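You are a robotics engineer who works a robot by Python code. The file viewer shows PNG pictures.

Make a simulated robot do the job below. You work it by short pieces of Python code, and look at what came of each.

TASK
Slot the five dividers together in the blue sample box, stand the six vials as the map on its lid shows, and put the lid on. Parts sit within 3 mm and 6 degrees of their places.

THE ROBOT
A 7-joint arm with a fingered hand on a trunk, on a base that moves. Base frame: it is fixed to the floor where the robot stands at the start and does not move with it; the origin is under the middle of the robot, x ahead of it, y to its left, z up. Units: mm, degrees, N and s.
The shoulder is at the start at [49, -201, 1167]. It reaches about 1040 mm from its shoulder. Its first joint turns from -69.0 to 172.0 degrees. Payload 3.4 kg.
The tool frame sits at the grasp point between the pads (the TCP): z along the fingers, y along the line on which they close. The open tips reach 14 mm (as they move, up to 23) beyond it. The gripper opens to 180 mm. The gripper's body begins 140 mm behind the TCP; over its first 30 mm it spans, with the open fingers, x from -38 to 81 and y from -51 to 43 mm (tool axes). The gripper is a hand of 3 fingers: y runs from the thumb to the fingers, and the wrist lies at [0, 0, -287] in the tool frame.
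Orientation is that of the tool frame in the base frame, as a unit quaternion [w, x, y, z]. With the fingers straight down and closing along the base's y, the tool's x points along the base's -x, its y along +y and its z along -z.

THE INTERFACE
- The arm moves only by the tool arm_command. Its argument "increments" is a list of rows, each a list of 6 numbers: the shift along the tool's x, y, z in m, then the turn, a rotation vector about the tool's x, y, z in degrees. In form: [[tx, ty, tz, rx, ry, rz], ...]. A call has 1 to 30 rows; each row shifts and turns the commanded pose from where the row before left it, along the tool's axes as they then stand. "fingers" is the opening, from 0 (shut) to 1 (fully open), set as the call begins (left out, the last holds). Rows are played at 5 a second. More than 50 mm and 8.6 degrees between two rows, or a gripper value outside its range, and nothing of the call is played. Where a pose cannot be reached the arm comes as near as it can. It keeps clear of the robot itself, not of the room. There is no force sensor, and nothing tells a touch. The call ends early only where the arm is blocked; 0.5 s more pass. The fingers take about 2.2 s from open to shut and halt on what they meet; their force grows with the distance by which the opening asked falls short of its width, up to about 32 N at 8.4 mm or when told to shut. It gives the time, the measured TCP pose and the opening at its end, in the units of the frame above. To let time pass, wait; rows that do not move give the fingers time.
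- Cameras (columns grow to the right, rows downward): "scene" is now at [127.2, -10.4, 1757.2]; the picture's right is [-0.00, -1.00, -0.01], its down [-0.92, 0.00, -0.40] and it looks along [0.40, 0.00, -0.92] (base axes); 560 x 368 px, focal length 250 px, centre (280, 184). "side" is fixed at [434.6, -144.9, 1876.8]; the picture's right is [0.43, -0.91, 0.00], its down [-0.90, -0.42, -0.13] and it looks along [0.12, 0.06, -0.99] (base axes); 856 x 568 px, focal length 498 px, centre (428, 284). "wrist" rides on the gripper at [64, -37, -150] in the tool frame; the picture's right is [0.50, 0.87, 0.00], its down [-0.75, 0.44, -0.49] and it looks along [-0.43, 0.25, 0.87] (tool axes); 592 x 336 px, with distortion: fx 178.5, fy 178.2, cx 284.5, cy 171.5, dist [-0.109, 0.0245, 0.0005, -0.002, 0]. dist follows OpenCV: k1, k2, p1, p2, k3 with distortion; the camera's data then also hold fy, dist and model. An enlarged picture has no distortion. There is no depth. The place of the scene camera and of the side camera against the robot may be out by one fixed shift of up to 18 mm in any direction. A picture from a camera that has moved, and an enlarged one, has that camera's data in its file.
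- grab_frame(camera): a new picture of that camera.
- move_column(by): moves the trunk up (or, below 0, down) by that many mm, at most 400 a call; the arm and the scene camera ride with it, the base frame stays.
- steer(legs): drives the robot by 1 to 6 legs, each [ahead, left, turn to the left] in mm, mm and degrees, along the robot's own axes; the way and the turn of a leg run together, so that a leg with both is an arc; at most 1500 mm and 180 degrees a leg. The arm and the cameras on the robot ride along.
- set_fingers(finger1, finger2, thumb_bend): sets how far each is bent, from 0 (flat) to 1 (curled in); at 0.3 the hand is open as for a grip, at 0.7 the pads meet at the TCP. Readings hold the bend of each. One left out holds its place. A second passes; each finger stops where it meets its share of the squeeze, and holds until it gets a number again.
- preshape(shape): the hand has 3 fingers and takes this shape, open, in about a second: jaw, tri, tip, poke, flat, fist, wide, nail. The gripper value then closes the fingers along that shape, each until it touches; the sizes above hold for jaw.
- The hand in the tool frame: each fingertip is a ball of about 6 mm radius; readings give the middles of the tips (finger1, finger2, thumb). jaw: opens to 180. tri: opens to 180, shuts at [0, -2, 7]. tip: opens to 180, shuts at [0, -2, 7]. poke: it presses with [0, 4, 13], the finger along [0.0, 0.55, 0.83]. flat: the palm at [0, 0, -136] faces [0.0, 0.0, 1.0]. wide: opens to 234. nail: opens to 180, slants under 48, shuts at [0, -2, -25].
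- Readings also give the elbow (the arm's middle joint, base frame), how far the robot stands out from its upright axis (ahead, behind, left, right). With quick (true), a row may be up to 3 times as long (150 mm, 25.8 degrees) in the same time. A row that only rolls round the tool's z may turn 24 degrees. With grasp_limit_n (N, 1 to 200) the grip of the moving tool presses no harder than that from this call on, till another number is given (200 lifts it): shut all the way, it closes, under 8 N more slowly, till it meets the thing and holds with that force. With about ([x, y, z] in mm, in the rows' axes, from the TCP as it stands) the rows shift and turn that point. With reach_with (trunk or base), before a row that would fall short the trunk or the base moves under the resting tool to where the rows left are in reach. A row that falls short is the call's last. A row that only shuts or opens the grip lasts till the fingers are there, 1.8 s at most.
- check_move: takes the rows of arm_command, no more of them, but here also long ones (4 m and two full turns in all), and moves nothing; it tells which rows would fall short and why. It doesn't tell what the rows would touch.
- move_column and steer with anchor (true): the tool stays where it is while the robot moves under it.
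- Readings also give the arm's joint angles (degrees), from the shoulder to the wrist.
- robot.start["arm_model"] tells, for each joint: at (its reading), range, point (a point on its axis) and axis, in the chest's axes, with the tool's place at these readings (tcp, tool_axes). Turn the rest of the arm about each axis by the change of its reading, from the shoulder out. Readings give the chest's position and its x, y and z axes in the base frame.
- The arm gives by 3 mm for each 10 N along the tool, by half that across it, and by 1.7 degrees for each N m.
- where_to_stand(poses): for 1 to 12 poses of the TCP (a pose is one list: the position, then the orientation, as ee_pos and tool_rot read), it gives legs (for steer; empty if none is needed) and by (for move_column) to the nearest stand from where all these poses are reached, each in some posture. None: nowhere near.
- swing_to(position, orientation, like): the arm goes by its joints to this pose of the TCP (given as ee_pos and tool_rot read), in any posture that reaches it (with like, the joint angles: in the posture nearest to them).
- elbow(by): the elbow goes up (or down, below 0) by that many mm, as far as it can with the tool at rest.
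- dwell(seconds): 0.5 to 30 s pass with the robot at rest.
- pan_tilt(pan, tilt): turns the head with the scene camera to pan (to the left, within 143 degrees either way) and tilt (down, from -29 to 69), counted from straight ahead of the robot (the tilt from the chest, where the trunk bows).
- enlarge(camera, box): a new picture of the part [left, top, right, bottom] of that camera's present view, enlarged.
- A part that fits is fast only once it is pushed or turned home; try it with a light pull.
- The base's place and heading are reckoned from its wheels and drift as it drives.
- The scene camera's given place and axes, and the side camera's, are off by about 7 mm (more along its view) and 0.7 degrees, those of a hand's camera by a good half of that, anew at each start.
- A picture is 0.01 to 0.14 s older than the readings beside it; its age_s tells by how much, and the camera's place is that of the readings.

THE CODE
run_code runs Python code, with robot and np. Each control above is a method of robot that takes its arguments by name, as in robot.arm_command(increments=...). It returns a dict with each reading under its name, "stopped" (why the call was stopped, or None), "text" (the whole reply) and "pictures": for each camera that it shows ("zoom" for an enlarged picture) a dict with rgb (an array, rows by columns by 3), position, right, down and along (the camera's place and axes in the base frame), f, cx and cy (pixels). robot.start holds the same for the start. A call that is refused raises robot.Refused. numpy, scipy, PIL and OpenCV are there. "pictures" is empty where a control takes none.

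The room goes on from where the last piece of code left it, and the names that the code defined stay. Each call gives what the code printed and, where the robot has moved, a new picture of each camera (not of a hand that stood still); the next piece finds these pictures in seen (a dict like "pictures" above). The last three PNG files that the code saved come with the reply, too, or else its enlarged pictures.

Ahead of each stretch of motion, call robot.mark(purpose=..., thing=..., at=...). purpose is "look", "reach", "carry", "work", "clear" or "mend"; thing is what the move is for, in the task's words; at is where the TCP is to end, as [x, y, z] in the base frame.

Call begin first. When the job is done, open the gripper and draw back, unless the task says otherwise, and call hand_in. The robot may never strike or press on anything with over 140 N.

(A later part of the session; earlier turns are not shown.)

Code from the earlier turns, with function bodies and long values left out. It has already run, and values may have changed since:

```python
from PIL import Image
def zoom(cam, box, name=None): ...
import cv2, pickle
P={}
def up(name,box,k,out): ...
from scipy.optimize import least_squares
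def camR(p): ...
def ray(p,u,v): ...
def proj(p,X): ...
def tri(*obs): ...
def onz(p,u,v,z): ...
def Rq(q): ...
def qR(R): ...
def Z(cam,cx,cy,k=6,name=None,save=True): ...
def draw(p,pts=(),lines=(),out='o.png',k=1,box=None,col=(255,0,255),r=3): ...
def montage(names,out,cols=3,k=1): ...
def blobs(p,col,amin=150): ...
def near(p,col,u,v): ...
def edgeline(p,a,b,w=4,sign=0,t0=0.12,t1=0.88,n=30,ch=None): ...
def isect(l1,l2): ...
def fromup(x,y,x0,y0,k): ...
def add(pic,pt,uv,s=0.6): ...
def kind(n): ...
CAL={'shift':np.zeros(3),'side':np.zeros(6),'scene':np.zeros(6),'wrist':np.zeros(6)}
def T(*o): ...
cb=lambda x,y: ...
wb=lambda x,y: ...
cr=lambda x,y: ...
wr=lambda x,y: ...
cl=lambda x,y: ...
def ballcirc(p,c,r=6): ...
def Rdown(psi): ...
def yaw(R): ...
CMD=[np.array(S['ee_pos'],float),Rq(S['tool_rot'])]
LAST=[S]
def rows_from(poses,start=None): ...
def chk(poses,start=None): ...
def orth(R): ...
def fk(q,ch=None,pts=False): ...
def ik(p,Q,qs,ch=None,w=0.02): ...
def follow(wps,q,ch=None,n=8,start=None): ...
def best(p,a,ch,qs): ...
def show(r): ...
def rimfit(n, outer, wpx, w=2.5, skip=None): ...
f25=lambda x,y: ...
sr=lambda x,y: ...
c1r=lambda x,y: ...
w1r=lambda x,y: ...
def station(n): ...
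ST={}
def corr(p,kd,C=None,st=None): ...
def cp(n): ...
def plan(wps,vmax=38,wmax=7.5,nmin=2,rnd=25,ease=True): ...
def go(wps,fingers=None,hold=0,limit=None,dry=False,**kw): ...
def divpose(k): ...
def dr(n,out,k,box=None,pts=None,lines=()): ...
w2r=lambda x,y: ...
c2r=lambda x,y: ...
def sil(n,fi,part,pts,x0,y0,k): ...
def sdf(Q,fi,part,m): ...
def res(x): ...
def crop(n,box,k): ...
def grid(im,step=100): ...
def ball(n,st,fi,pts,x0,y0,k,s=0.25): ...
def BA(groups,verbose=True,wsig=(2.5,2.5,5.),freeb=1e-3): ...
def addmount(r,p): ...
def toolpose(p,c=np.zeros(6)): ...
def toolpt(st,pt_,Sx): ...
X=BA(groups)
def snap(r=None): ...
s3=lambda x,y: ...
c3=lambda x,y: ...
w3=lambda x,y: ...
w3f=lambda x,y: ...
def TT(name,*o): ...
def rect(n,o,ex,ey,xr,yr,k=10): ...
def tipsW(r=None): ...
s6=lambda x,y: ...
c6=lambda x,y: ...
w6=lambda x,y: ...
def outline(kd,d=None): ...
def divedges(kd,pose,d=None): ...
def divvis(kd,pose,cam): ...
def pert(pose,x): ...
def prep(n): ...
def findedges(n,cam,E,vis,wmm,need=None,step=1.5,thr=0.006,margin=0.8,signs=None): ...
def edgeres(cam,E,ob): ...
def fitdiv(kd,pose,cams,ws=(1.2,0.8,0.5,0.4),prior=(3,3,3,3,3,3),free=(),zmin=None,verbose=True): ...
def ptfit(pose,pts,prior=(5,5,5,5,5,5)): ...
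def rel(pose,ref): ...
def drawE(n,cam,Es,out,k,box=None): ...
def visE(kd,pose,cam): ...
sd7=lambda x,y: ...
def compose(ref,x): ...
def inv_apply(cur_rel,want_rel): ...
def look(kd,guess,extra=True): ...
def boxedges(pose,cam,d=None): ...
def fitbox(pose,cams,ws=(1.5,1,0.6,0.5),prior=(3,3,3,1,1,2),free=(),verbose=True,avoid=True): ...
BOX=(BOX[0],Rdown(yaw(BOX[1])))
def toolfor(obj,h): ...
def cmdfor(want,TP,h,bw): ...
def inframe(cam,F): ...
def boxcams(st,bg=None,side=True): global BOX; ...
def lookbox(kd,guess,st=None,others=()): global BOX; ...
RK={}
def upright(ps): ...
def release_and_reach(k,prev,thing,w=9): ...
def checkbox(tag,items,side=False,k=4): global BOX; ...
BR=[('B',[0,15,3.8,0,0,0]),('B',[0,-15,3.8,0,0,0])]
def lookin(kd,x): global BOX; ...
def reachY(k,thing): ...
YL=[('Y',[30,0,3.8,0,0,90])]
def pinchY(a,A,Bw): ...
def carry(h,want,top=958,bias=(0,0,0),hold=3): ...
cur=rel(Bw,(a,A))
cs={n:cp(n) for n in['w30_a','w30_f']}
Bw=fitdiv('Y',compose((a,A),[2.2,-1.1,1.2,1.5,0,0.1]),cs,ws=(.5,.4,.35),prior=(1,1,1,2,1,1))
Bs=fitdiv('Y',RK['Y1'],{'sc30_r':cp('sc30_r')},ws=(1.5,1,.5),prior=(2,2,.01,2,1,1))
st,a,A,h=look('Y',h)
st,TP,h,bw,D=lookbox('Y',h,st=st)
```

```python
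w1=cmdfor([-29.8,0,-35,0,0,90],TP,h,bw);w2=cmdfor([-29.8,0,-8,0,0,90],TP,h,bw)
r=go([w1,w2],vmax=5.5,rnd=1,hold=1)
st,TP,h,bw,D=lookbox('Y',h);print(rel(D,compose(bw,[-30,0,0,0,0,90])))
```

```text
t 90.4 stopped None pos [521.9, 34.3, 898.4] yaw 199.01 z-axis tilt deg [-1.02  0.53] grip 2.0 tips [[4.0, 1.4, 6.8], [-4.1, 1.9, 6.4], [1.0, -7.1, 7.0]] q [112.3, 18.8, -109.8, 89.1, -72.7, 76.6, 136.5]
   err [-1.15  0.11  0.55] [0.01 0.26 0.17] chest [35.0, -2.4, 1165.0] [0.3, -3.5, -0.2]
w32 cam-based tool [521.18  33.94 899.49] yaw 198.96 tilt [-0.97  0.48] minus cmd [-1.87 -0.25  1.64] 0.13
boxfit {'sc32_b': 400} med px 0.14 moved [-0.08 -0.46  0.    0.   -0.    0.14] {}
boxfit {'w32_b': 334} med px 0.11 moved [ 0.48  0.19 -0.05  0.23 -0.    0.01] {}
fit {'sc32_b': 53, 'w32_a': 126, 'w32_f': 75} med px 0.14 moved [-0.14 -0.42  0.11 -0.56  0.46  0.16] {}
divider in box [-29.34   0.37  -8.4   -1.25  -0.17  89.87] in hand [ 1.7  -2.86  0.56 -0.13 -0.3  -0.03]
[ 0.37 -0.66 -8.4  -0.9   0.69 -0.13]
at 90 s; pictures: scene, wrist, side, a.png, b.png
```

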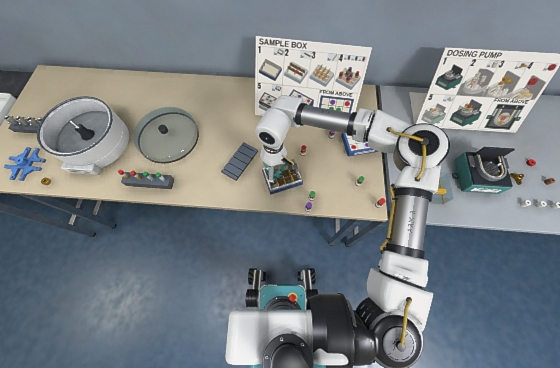

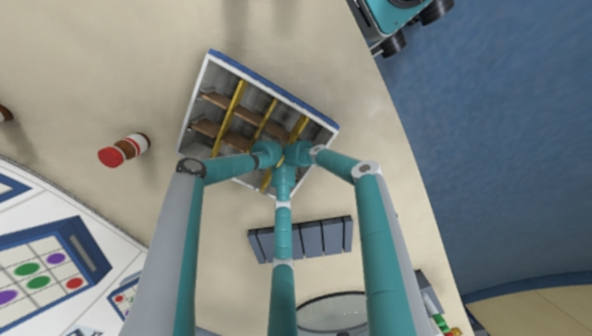

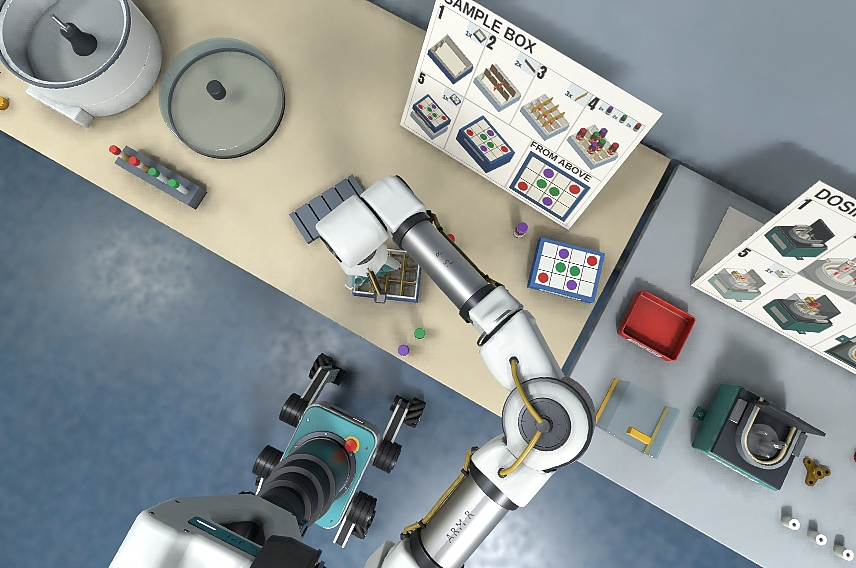

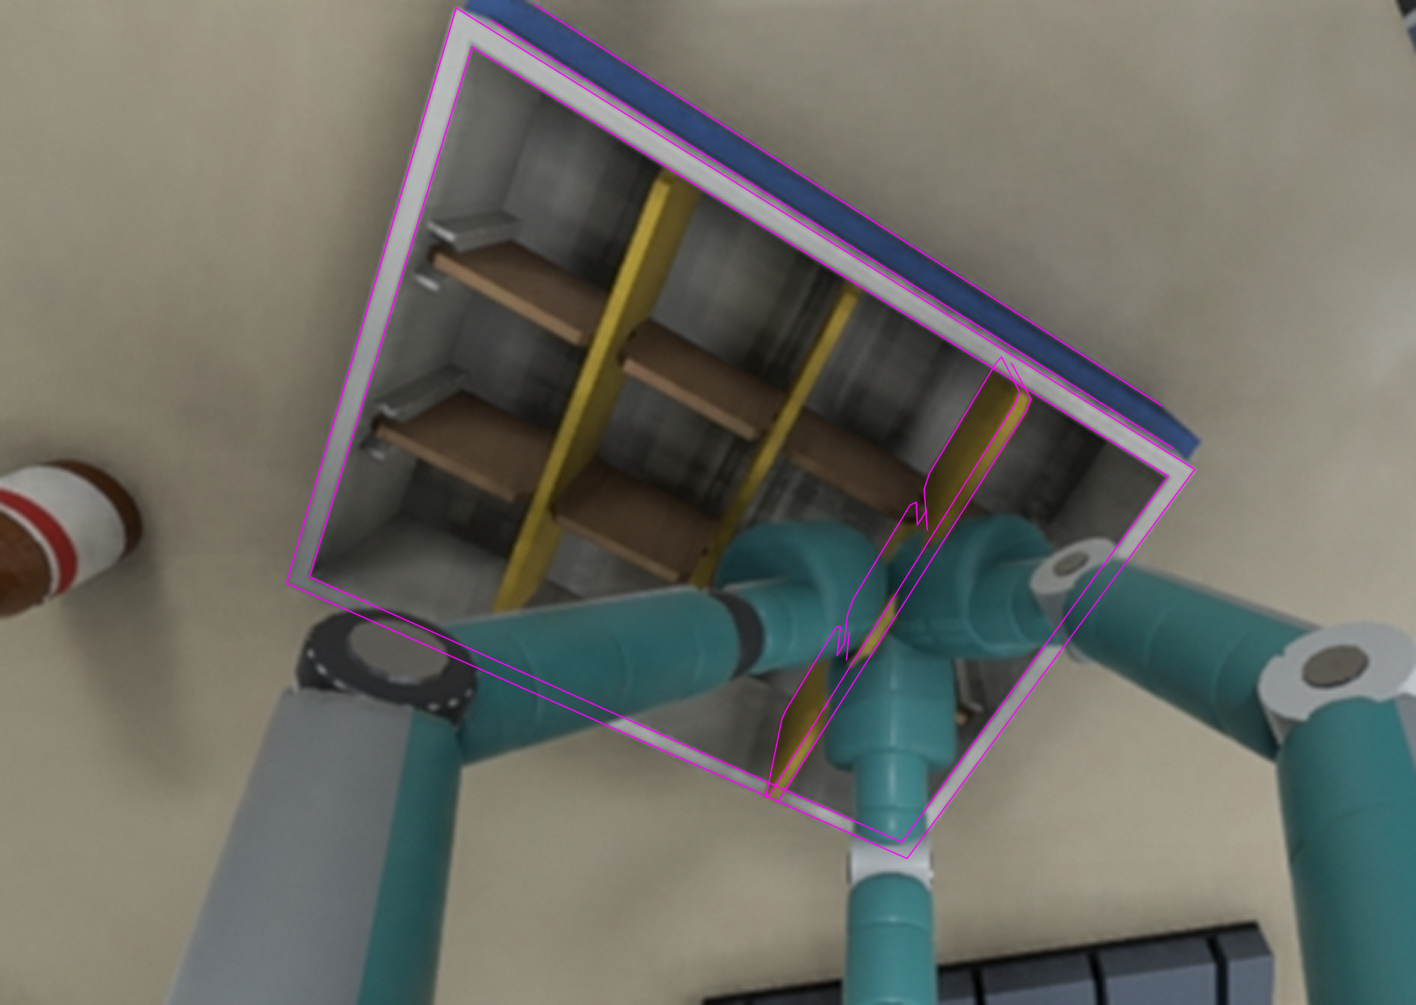

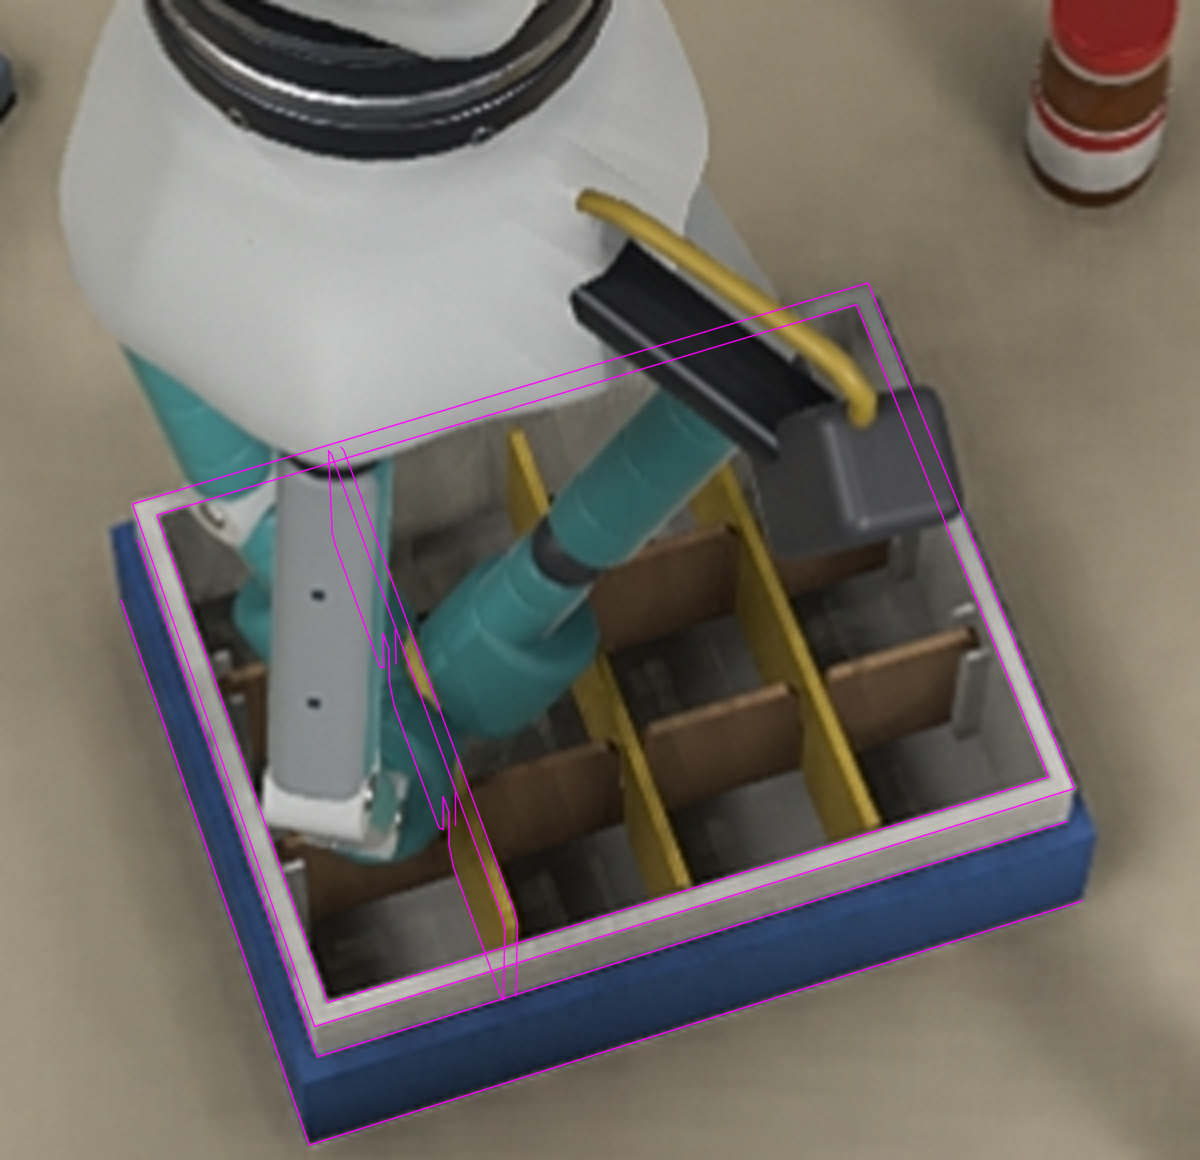

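```python
robot.mark(purpose='clear',thing='third yellow divider',at=CMD[0].tolist())
r=robot.arm_command(increments=[[0]*6]*2,fingers=12/180);show(r)
st,TP,bw,Db=lookin('Y',[-29.6,0,3.8,0,0,90])
YL.append(('Y',[-30,0,3.8,0,0,90]))
# vial R1 seen from the side by the hand camera
uv=proj(cp(st+'_full'),X['vR1']-[0,0,20])[0];Z('wrist',uv[0],uv[1],6,st+'_v',False)
c=cp(st+'_v');d=X['vR1']-c['position'];d[2]=0;d/=np.linalg.norm(d);ex=np.cross([0,0,1],d)
Image.fromarray(rect(st+'_v',np.r_[X['vR1'][:2],850.8],ex,[0,0,1],(-25,25),(-15,70),12)).save('c.png')
```

```text
t 92.1 stopped None pos [522.0, 34.2, 898.4] yaw 199.01 z-axis tilt deg [-1.02  0.53] grip 12.6 tips [[10.1, 6.7, 7.1], [-9.5, 5.3, 6.4], [0.0, -12.4, 7.5]] q [112.3, 18.8, -109.8, 89.1, -72.7, 76.6, 136.5]
   err [-1.05  0.01  0.55] [0.01 0.26 0.17] chest [34.9, -2.4, 1165.0] [0.3, -3.5, -0.2]
w33 cam-based tool [521.24  33.88 899.62] yaw 198.96 tilt [-0.95  0.5 ] minus cmd [-1.81 -0.31  1.77] 0.13
boxfit {'sc33_b': 400} med px 0.15 moved [-0.02 -0.11  0.    0.   -0.    0.02] {}
boxfit {'w33_b': 329} med px 0.12 moved [ 0.47  0.21 -0.01  0.2   0.01  0.03] {}
fit {'sc33_b': 79, 'w33_a': 164, 'w33_f': 118} med px 0.26 moved [-0.51  0.48  0.01 -0.88  0.87  0.84] {}
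in box [-0.51  0.48  3.81 -0.88  0.87  0.84]
at 92 s; pictures: scene, wrist, side, a.png, b.png, c.png
```

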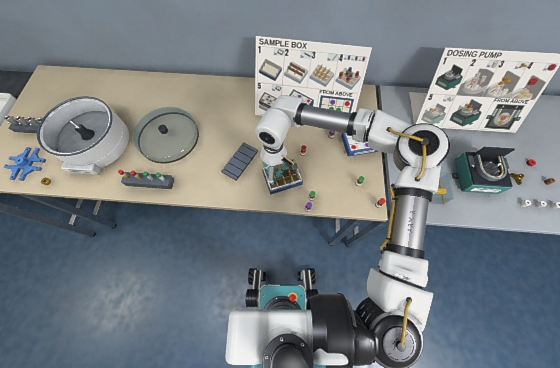

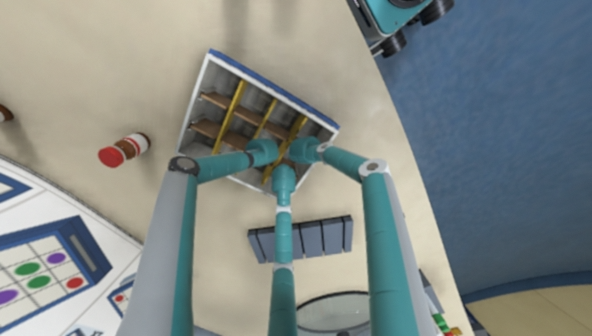

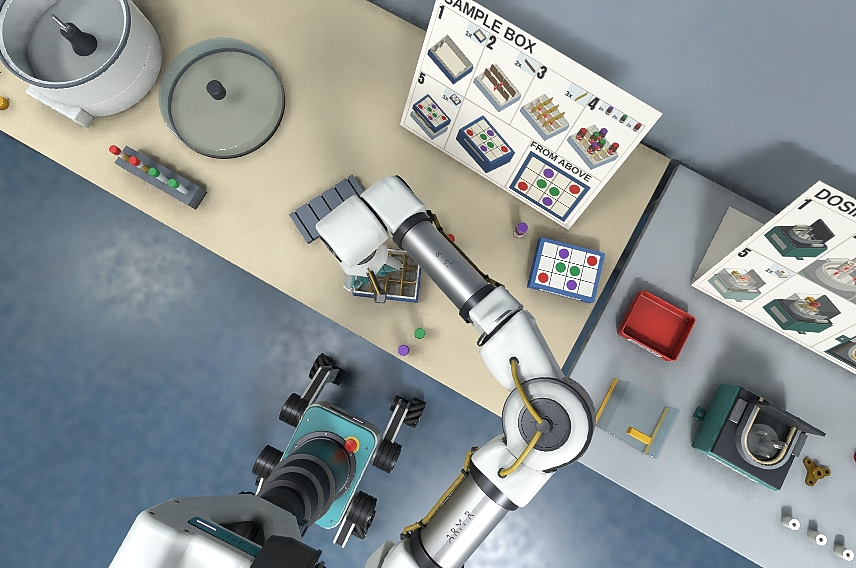

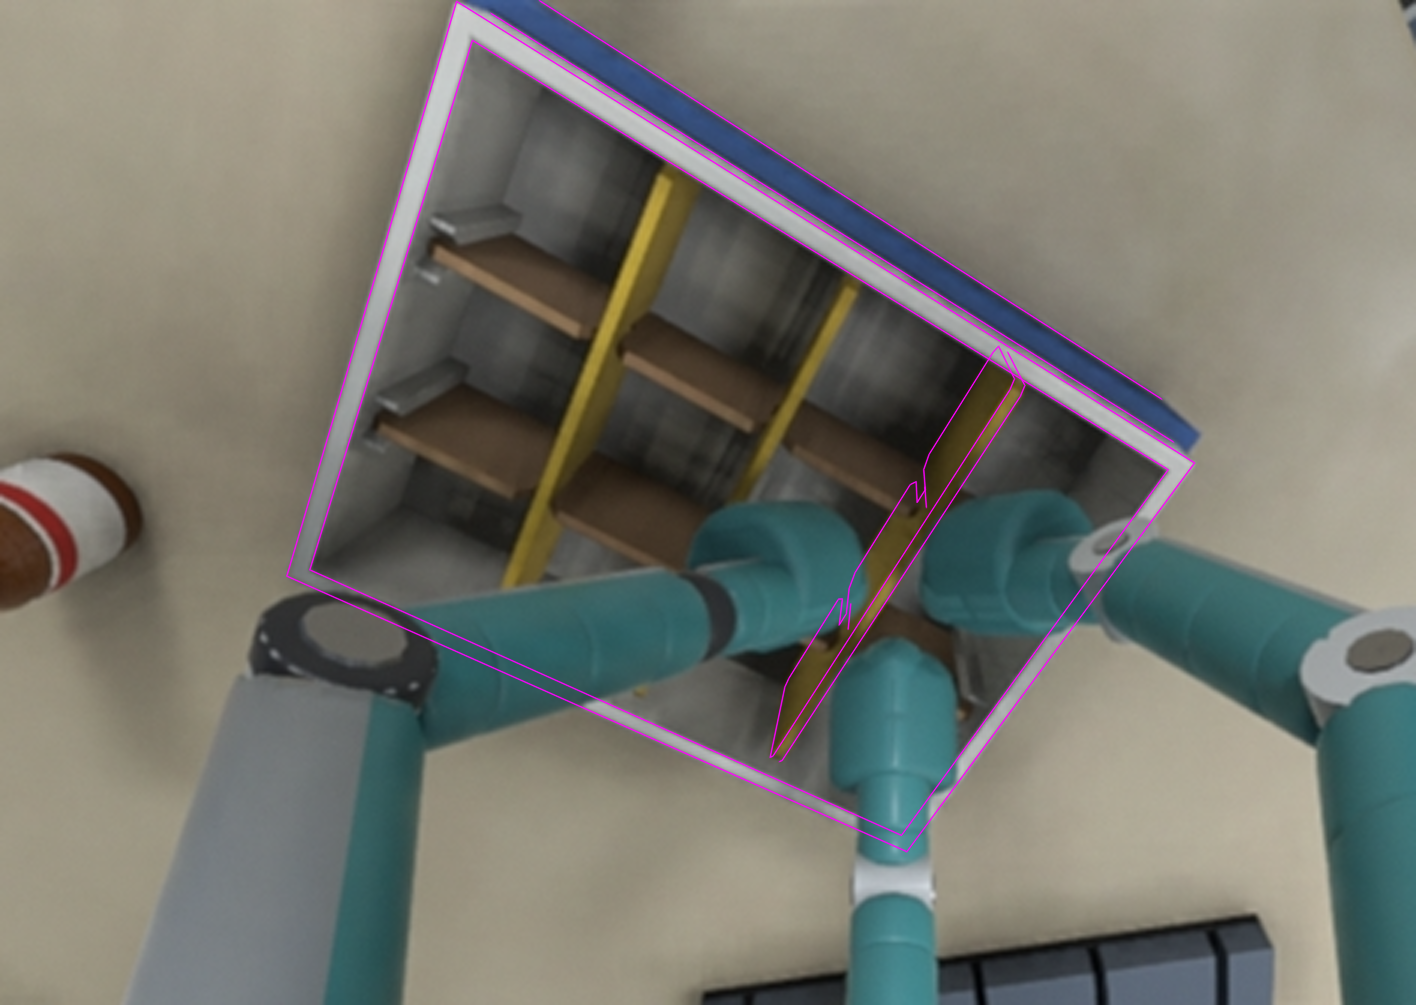

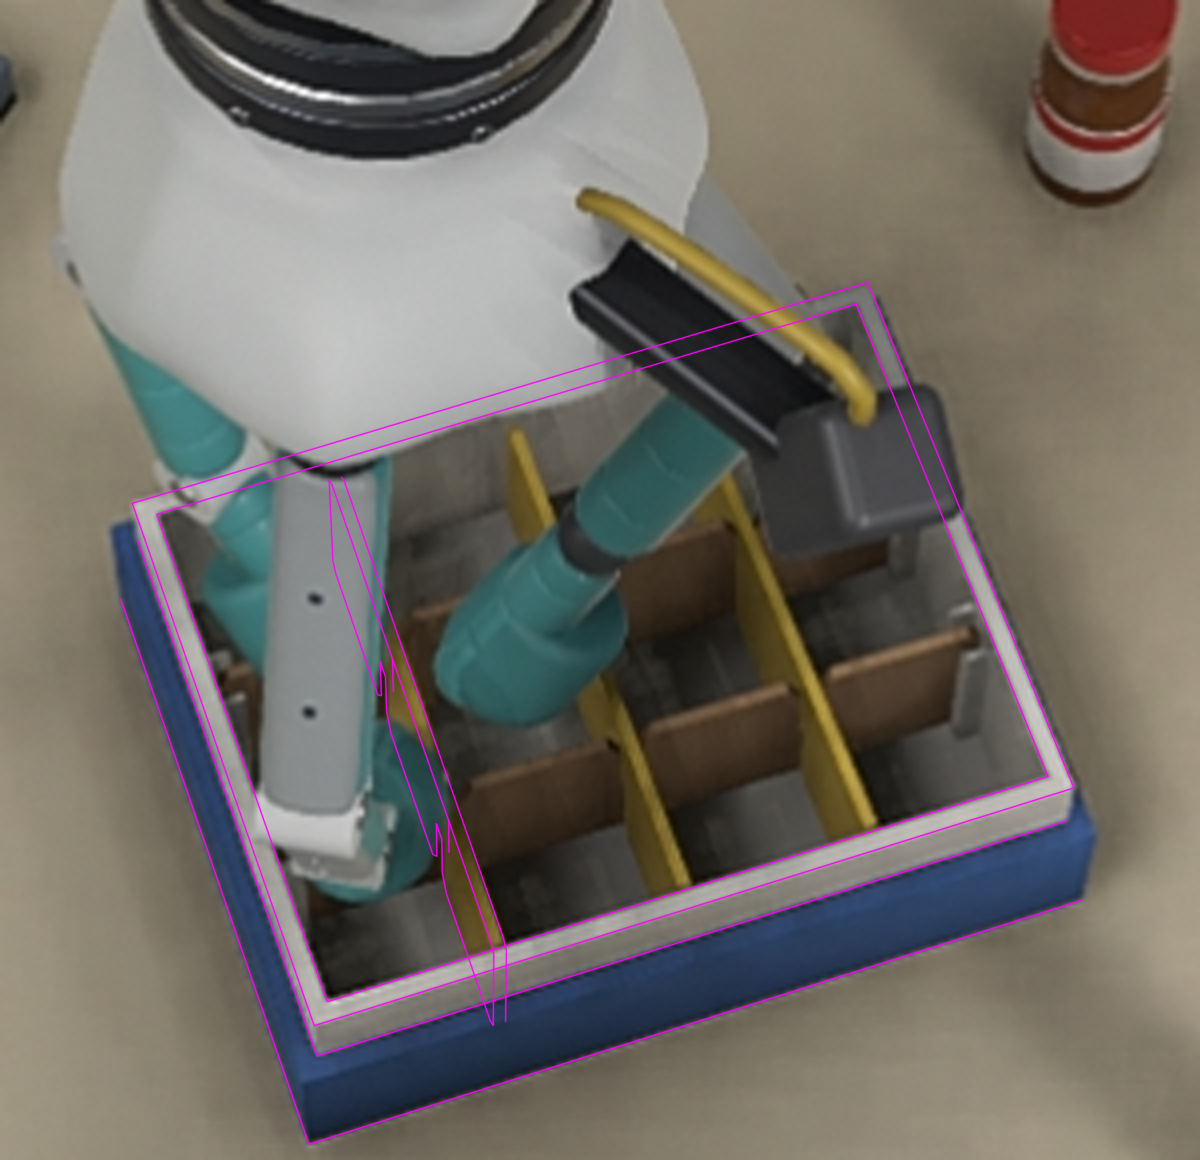

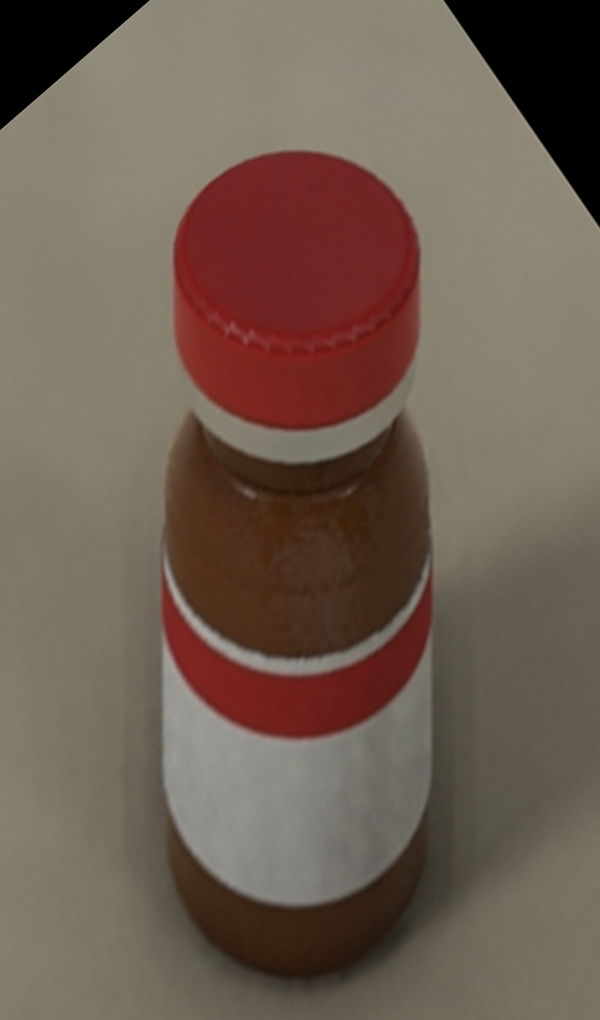

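```python
a=robot.grab_frame(camera='side')['pictures']['side'];Image.fromarray(a['rgb']).save('a.png')
b=Z('scene',320,175,2.2,'sc34_all',False);Image.fromarray(b['rgb']).resize((1120,736),Image.BICUBIC).save('b.png')
c=Z('side',480,290,2.4,'sd34_all',False);Image.fromarray(c['rgb']).save('c.png')
```

```text
at 92 s; pictures: a.png, b.png, c.png
```

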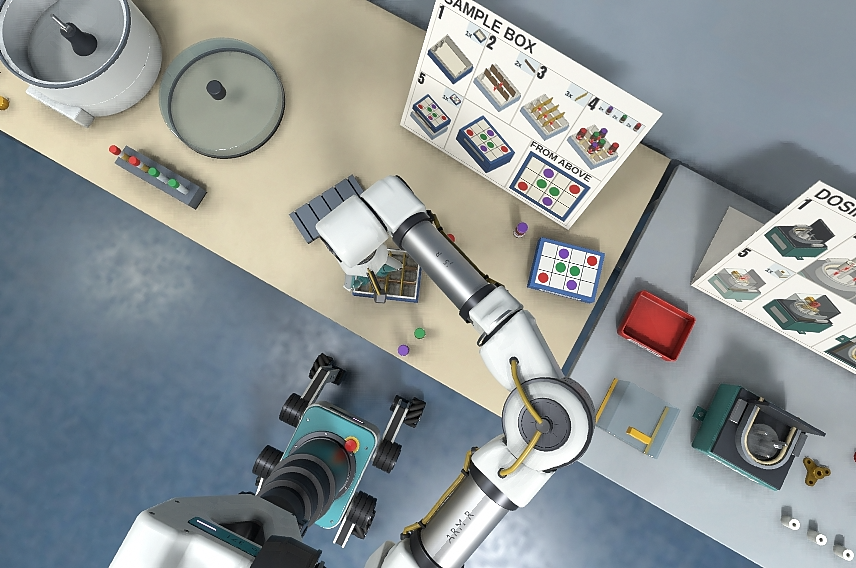

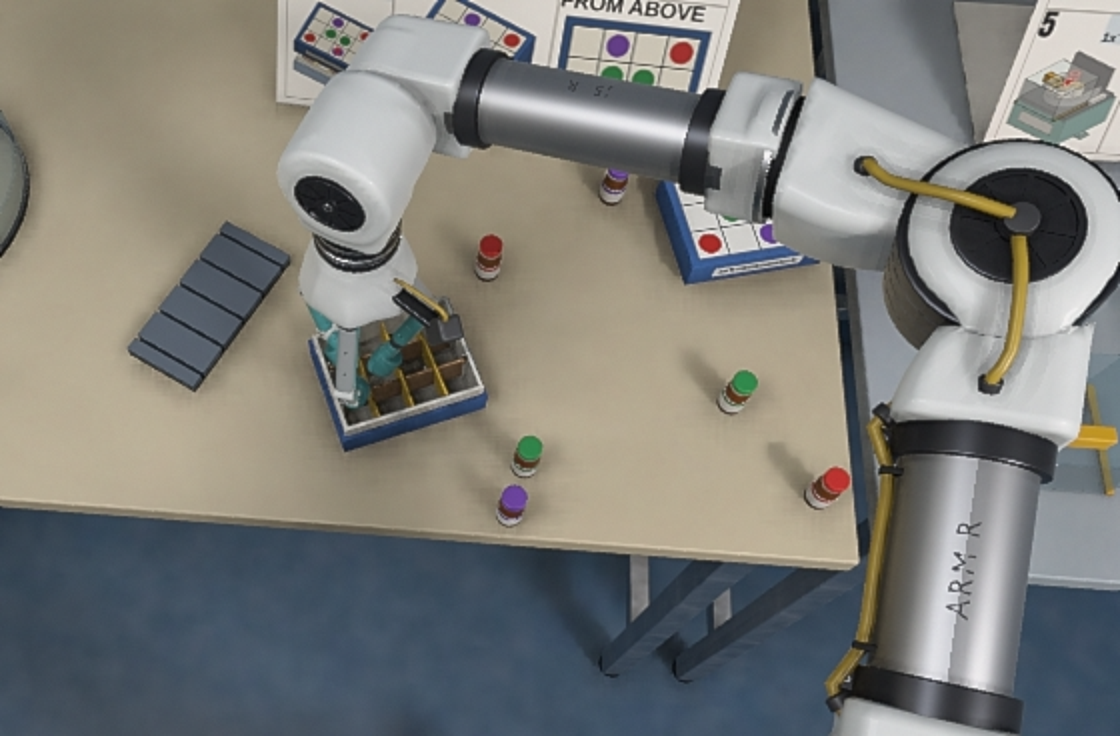

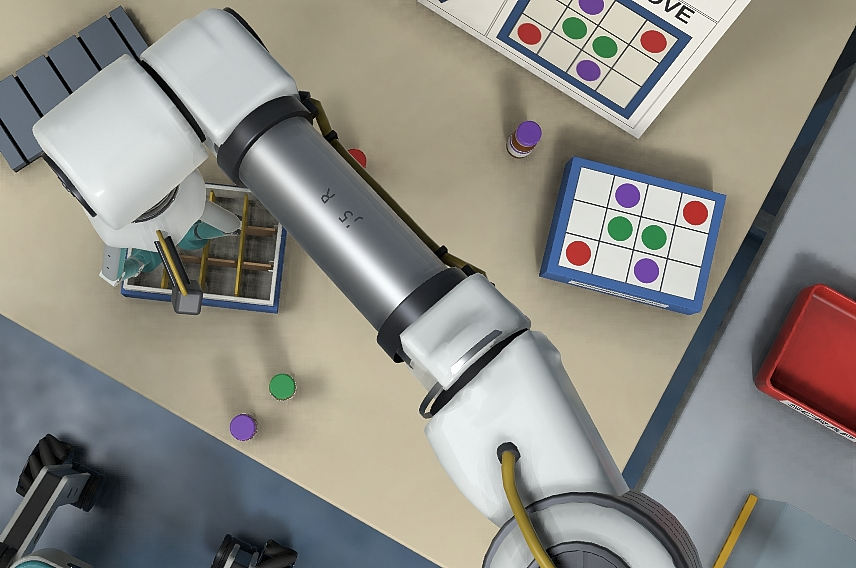

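```python
p0,R0=CMD[0].copy(),CMD[1].copy()
e=p0+[-3,-4,32]
robot.mark(purpose='clear',thing='yellow divider',at=[float(v) for v in e])
go([(p0+[0,0,20],R0),(e,Rdown(200))],vmax=26,rnd=8)
h=np.array([X['vP1'][0]+1.2,X['vP1'][1],922.])
robot.mark(purpose='reach',thing='purple vial',at=[float(h[0]),float(h[1]),903.])
go([((e+h)/2+[0,0,12],205),(h+[3,3,12],208),(h,208)],fingers=38,hold=1,rnd=14)
st,a,A=snap()
uv=proj(cp(st+'_full'),X['vP1']-[0,0,15])[0];print(uv)
Z('wrist',uv[0],uv[1],4,st+'_a')
```

```text
t 93.1 stopped None pos [520.5, 31.0, 930.4] yaw 200.04 z-axis tilt deg [-0.02  0.11] grip 13.6 tips [[11.0, 5.8, 7.8], [-11.4, 5.9, 6.9], [0.0, -12.4, 7.5]] q [115.0, 19.6, -108.4, 90.3, -71.8, 78.8, 136.1]
   err [0.45 0.81 0.55] [0.11 0.02 0.04] chest [34.8, -2.4, 1165.1] [0.3, -3.5, -0.2]
t 94.9 stopped None pos [404.3, -91.7, 922.8] yaw 208.02 z-axis tilt deg [-0.25  0.06] grip 38.6 tips [[21.7, 11.4, 8.4], [-22.3, 13.3, 6.4], [-0.1, -25.5, 7.1]] q [118.6, 41.2, -110.1, 119.2, -76.8, 78.2, 135.5]
   err [-1.83 -0.45  0.8 ] [0.06 0.25 0.02] chest [32.6, -3.7, 1169.0] [0.3, -3.4, -0.2]
w34 cam-based tool [403.28 -92.53 923.34] yaw 207.99 tilt [-0.37 -0.01] minus cmd [-2.85 -1.28  1.34] -0.01
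[282.81 148.36]
at 95 s; pictures: scene, wrist, side, w34_a.png
```

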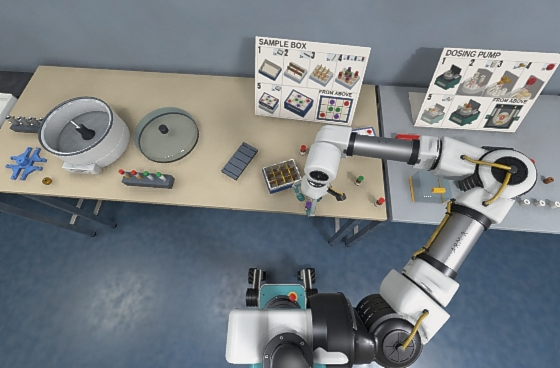

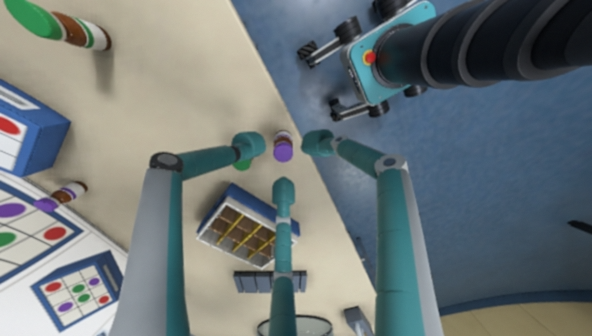

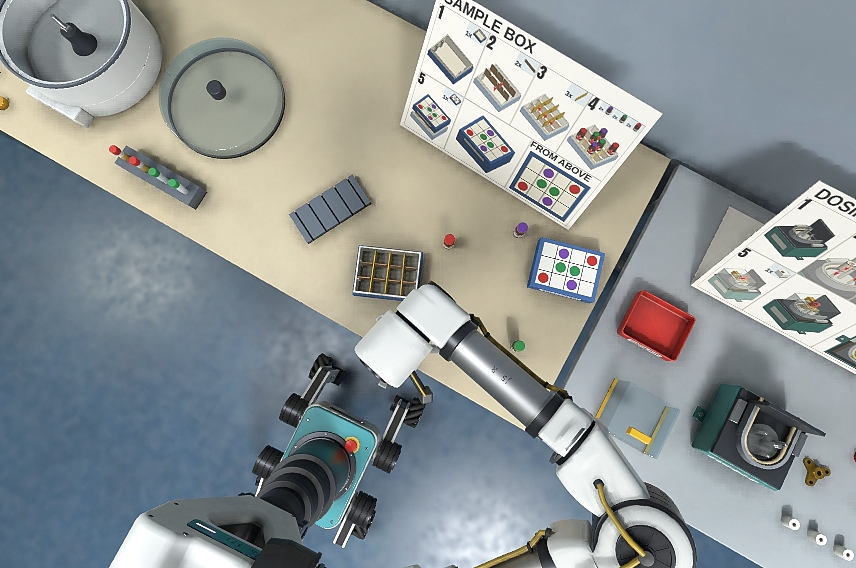

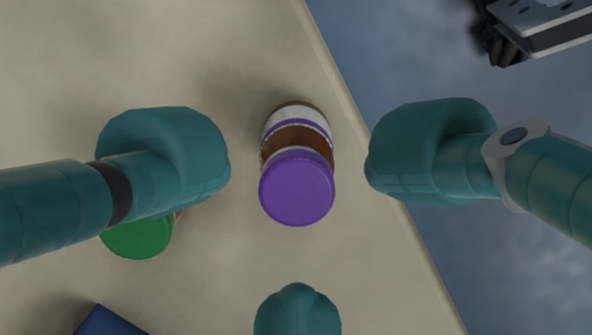

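```python
Z('wrist',283,148,6,'w34_v',False)
Image.fromarray(crop('w34_v',(200,40,400,280),4)).save('a.png')
cams=checkbox('34',BR+YL,side=True)
```

```text
boxfit {'sc34_b': 448} med px 0.11 moved [ 0.06  0.02  0.   -0.   -0.    0.06] {}
boxfit {'sd34_b': 470} med px 0.16 moved [-0.03 -0.05  0.   -0.    0.   -0.  ] {}
box [530.47   3.57 890.46] 288.780267689143
at 95 s; pictures: a.png, b.png, c.png
```

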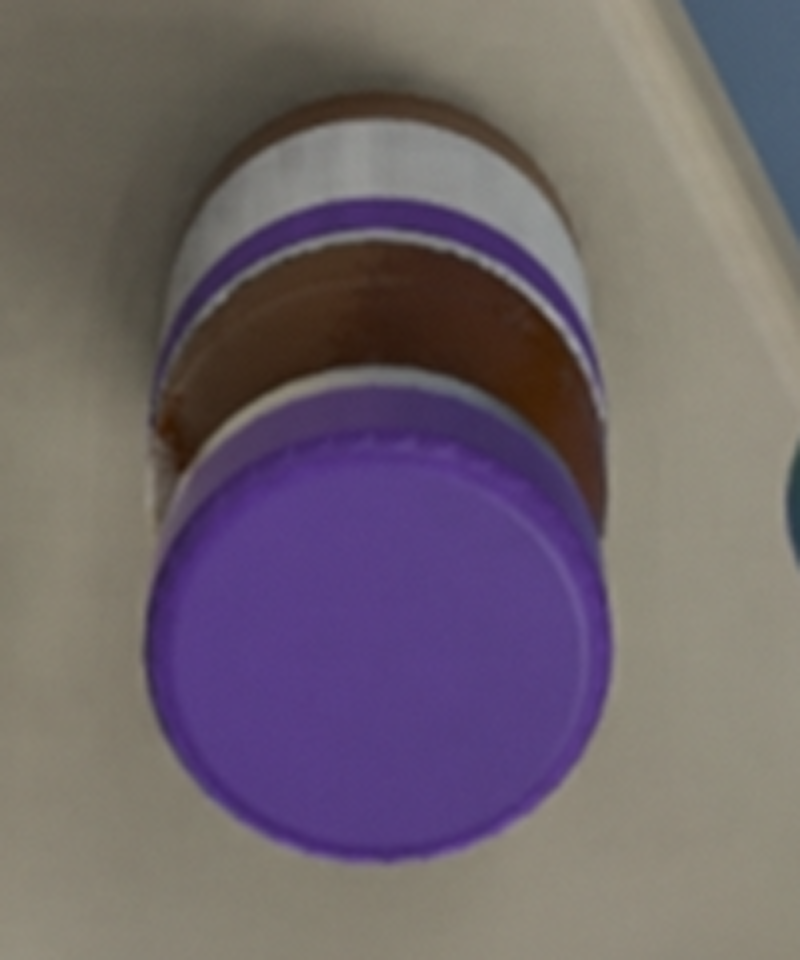

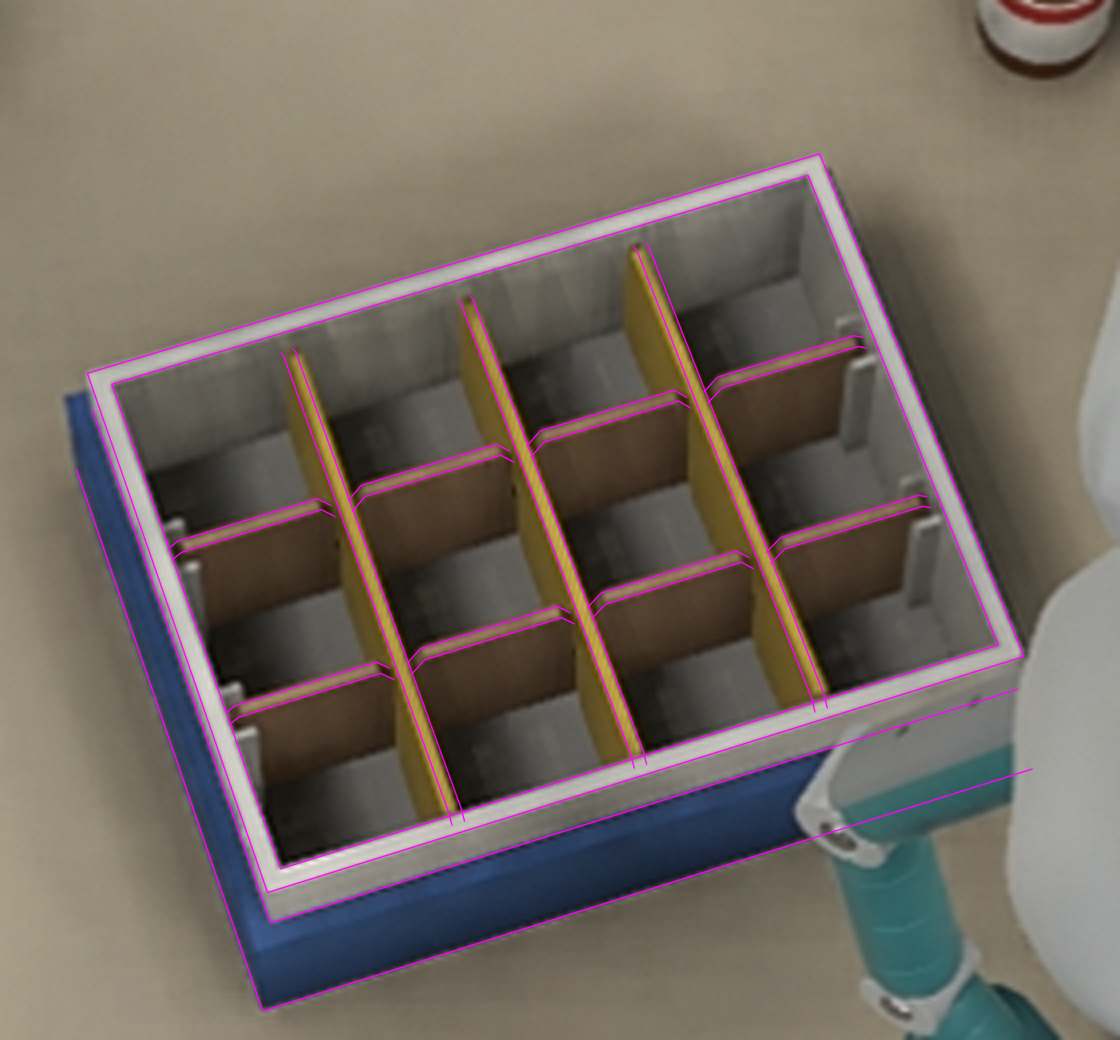

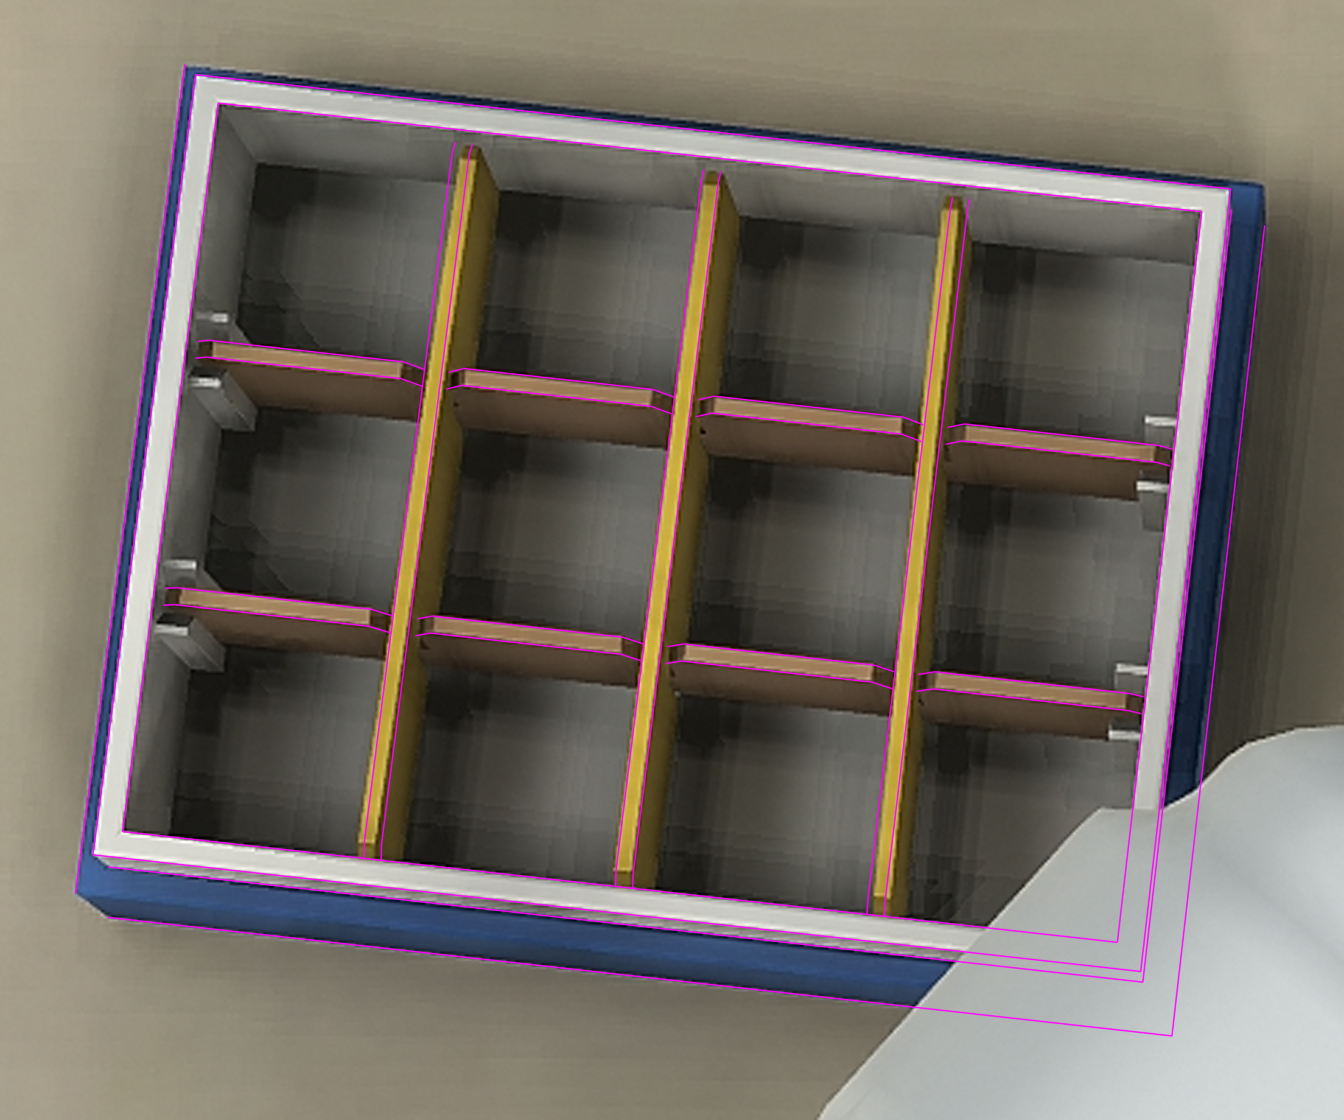

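```python
c=cp('w34_v')
pt=lambda u,v:((u+.5)/4-.5+200,(v+.5)/4-.5+40)
far=onz(c,*pt(380,861),899.5);near=onz(c,*pt(380,428),899.5);L_=onz(c,*pt(145,645),899.5);R_=onz(c,*pt(612,645),899.5)
print((far+near)/2,np.linalg.norm(far-near),(L_+R_)/2,np.linalg.norm(L_-R_))
ctr=(L_+R_)/2; d=c['position']-ctr;d[2]=0;d/=np.linalg.norm(d);ctr=far+d*np.linalg.norm(L_-R_)/2;print('ctr',ctr)
for nm,v,rr in[('captop',428,10.1),('capbot',383,10.1),('ring',365,10),('labtop',240,11.15),('s1',228,11.15),('s2',198,11.15),('labbot',118,11.15),('bot',92,11)]:
    o,dd=ray(c,*pt(380,v));t=((ctr+d*rr-o)@d)/(dd@d);print(nm,(o+t*dd)[2])
Z('side',449,241,12,'sd34_r',False);Z('scene',302,148,12,'sc34_r',False)
Image.fromarray(np.hstack([cv2.resize(P['sd34_r']['rgb'],(856,568))[:,200:656],cv2.resize(P['sc34_r']['rgb'],(864,568))[:,200:656]])).save('a.png')
```

```text
[403.65 -92.14 899.5 ] 20.53814621153008 [403.57 -92.39 899.5 ] 20.403134833381
ctr [403.69 -92.08 899.5 ]
captop 898.8705154856812
capbot 893.3297231448139
ring 890.7500825057607
labtop 876.7567015886592
s1 874.9559540397645
s2 870.3261304689491
labbot 857.008278819565
bot 851.8279343343623
at 95 s; pictures: a.png
```

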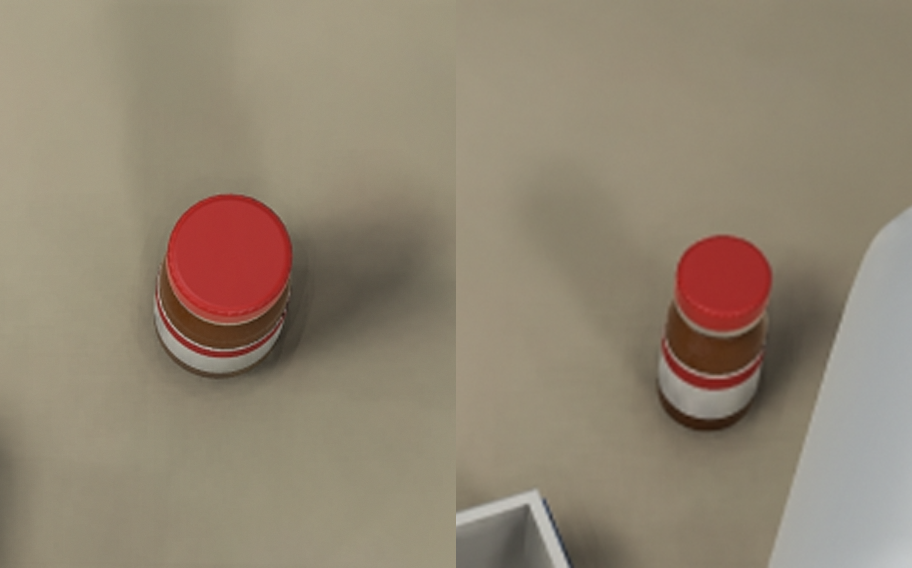

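```python
VD=dict(z0=1.0,r0=10.2,z1=7.2,r1=10.1,z2=30.2,r2=11.15,z3=43.5,z4=48.7,r4=11.0)
def vialedges(pose,cam,d=None,az=None,zmax=99):
    d=d or VD;c,R=pose;l=R.T@(cam-c);a0=np.arctan2(l[1],l[0]) if az is None else az;E=[]
    def arc(z,r,a,b,n):
        t=a0+np.radians(np.linspace(a,b,n+1));rr=r/np.cos(np.radians((b-a)/n)/2)**(2/3);V=np.c_[rr*np.cos(t),rr*np.sin(t),z+0*t]
        E.extend(zip(V[:-1],V[1:]))
    arc(d['z0'],d['r0'],90,270,12);arc(d['z1'],d['r1'],-60,60,8)
    arc(d['z2'],d['r2'],-60,60,8);arc(d['z3'],d['r2'],-45,45,6);arc(d['z4'],d['r4'],-60,60,8)
    E=np.array(E);return E@R.T+c,E[:,0,2]<zmax,a0
def fitvial(pose,cams,prior=(4,4,.3,.01,.01),ws=(2,1.2,.7,.5),free=(),zmax=99,verbose=True):
    p0=pose;x=np.zeros(5+len(free));dd=lambda x:{**VD,**{k:VD[k]+x[5+i] for i,k in enumerate(free)}};ps=lambda x:pert(p0,np.r_[x[:5],0])
    for w in ws:
        obs={};AZ={}
        for n,c in cams.items():
            E,vis,AZ[n]=vialedges(ps(x),c['position'],dd(x),zmax=zmax);obs[n]=findedges(n,c,E,vis,w,step=1.0,margin=.5)
        def f(x):
            return np.concatenate([edgeres(cams[n],vialedges(ps(x),cams[n]['position'],dd(x),AZ[n])[0],o)/0.5 for n,o in obs.items() if len(o)]+[np.repeat(x[:5]/prior/4,16),x[5:]/1.0])
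        s=least_squares(f,x,loss='cauchy');x=s.x
    no=sum(len(o) for o in obs.values())
    if verbose: print('vialfit',{n:len(o) for n,o in obs.items()},'med px %.2f'%(np.median(abs(s.fun[:no]))*.5),'moved',x[:5],{k:round(float(dd(x)[k]),2) for k in free})
    return ps(x),dd(x)
def drawV(n,cam,pose,out,k=3,half=110,zmax=99,extra=()):
    E,vis,_=vialedges(pose,cam['position'],zmax=zmax);uv=proj(cam,pose[0]+pose[1][:,2]*20)[0];H_,W_=cam['rgb'].shape[:2]
    bx=(int(max(0,uv[0]-half)),int(max(0,uv[1]-half)),int(min(W_,uv[0]+half)),int(min(H_,uv[1]+half)))
    draw(cam,[],list(E[vis])+list(extra),out=out,k=k,box=bx,col=(255,255,0))
v0=(np.r_[X['vR1'][:2],900.5],Rdown(0))
for nm in('sd34_r','sc34_r'):
    v,d_=fitvial(v0,{nm:cp(nm)},prior=(4,4,.01,.01,.01),free=('r0','z1','z2','r2','z3','z4'));print(v[0])
v,d_=fitvial((np.r_[403.7,-92.1,900.5],Rdown(0)),{'w34_v':cp('w34_v')},prior=(4,4,.01,.01,.01),free=('r0','z1','z2','r2','z3','z4'));print(v[0])
drawV('w34_v',cp('w34_v'),v,'a.png',4)
print(ST.get('w34'),CAL['wrist'])
```

```text
vialfit {'sd34_r': 84} med px 0.25 moved [-0.06  0.05  0.   -0.    0.  ] {'r0': 10.26, 'z1': 9.0, 'z2': 29.98, 'r2': 11.15, 'z3': 43.03, 'z4': 43.79}
[641.66 -80.71 900.5 ]
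vialfit {'sc34_r': 84} med px 0.12 moved [ 0.02  0.21 -0.    0.    0.  ] {'r0': 10.15, 'z1': 9.56, 'z2': 30.17, 'r2': 11.06, 'z3': 43.46, 'z4': 48.69}
[641.74 -80.87 900.5 ]
vialfit {'w34_v': 84} med px 0.08 moved [ 0.02  0.12  0.   -0.    0.  ] {'r0': 10.27, 'z1': 9.07, 'z2': 29.95, 'r2': 11.13, 'z3': 43.17, 'z4': 43.7}
[403.72 -92.22 900.5 ]
None [ 1.45 -3.03  3.65  0.12 -0.02  0.09]
at 95 s; pictures: a.png
```

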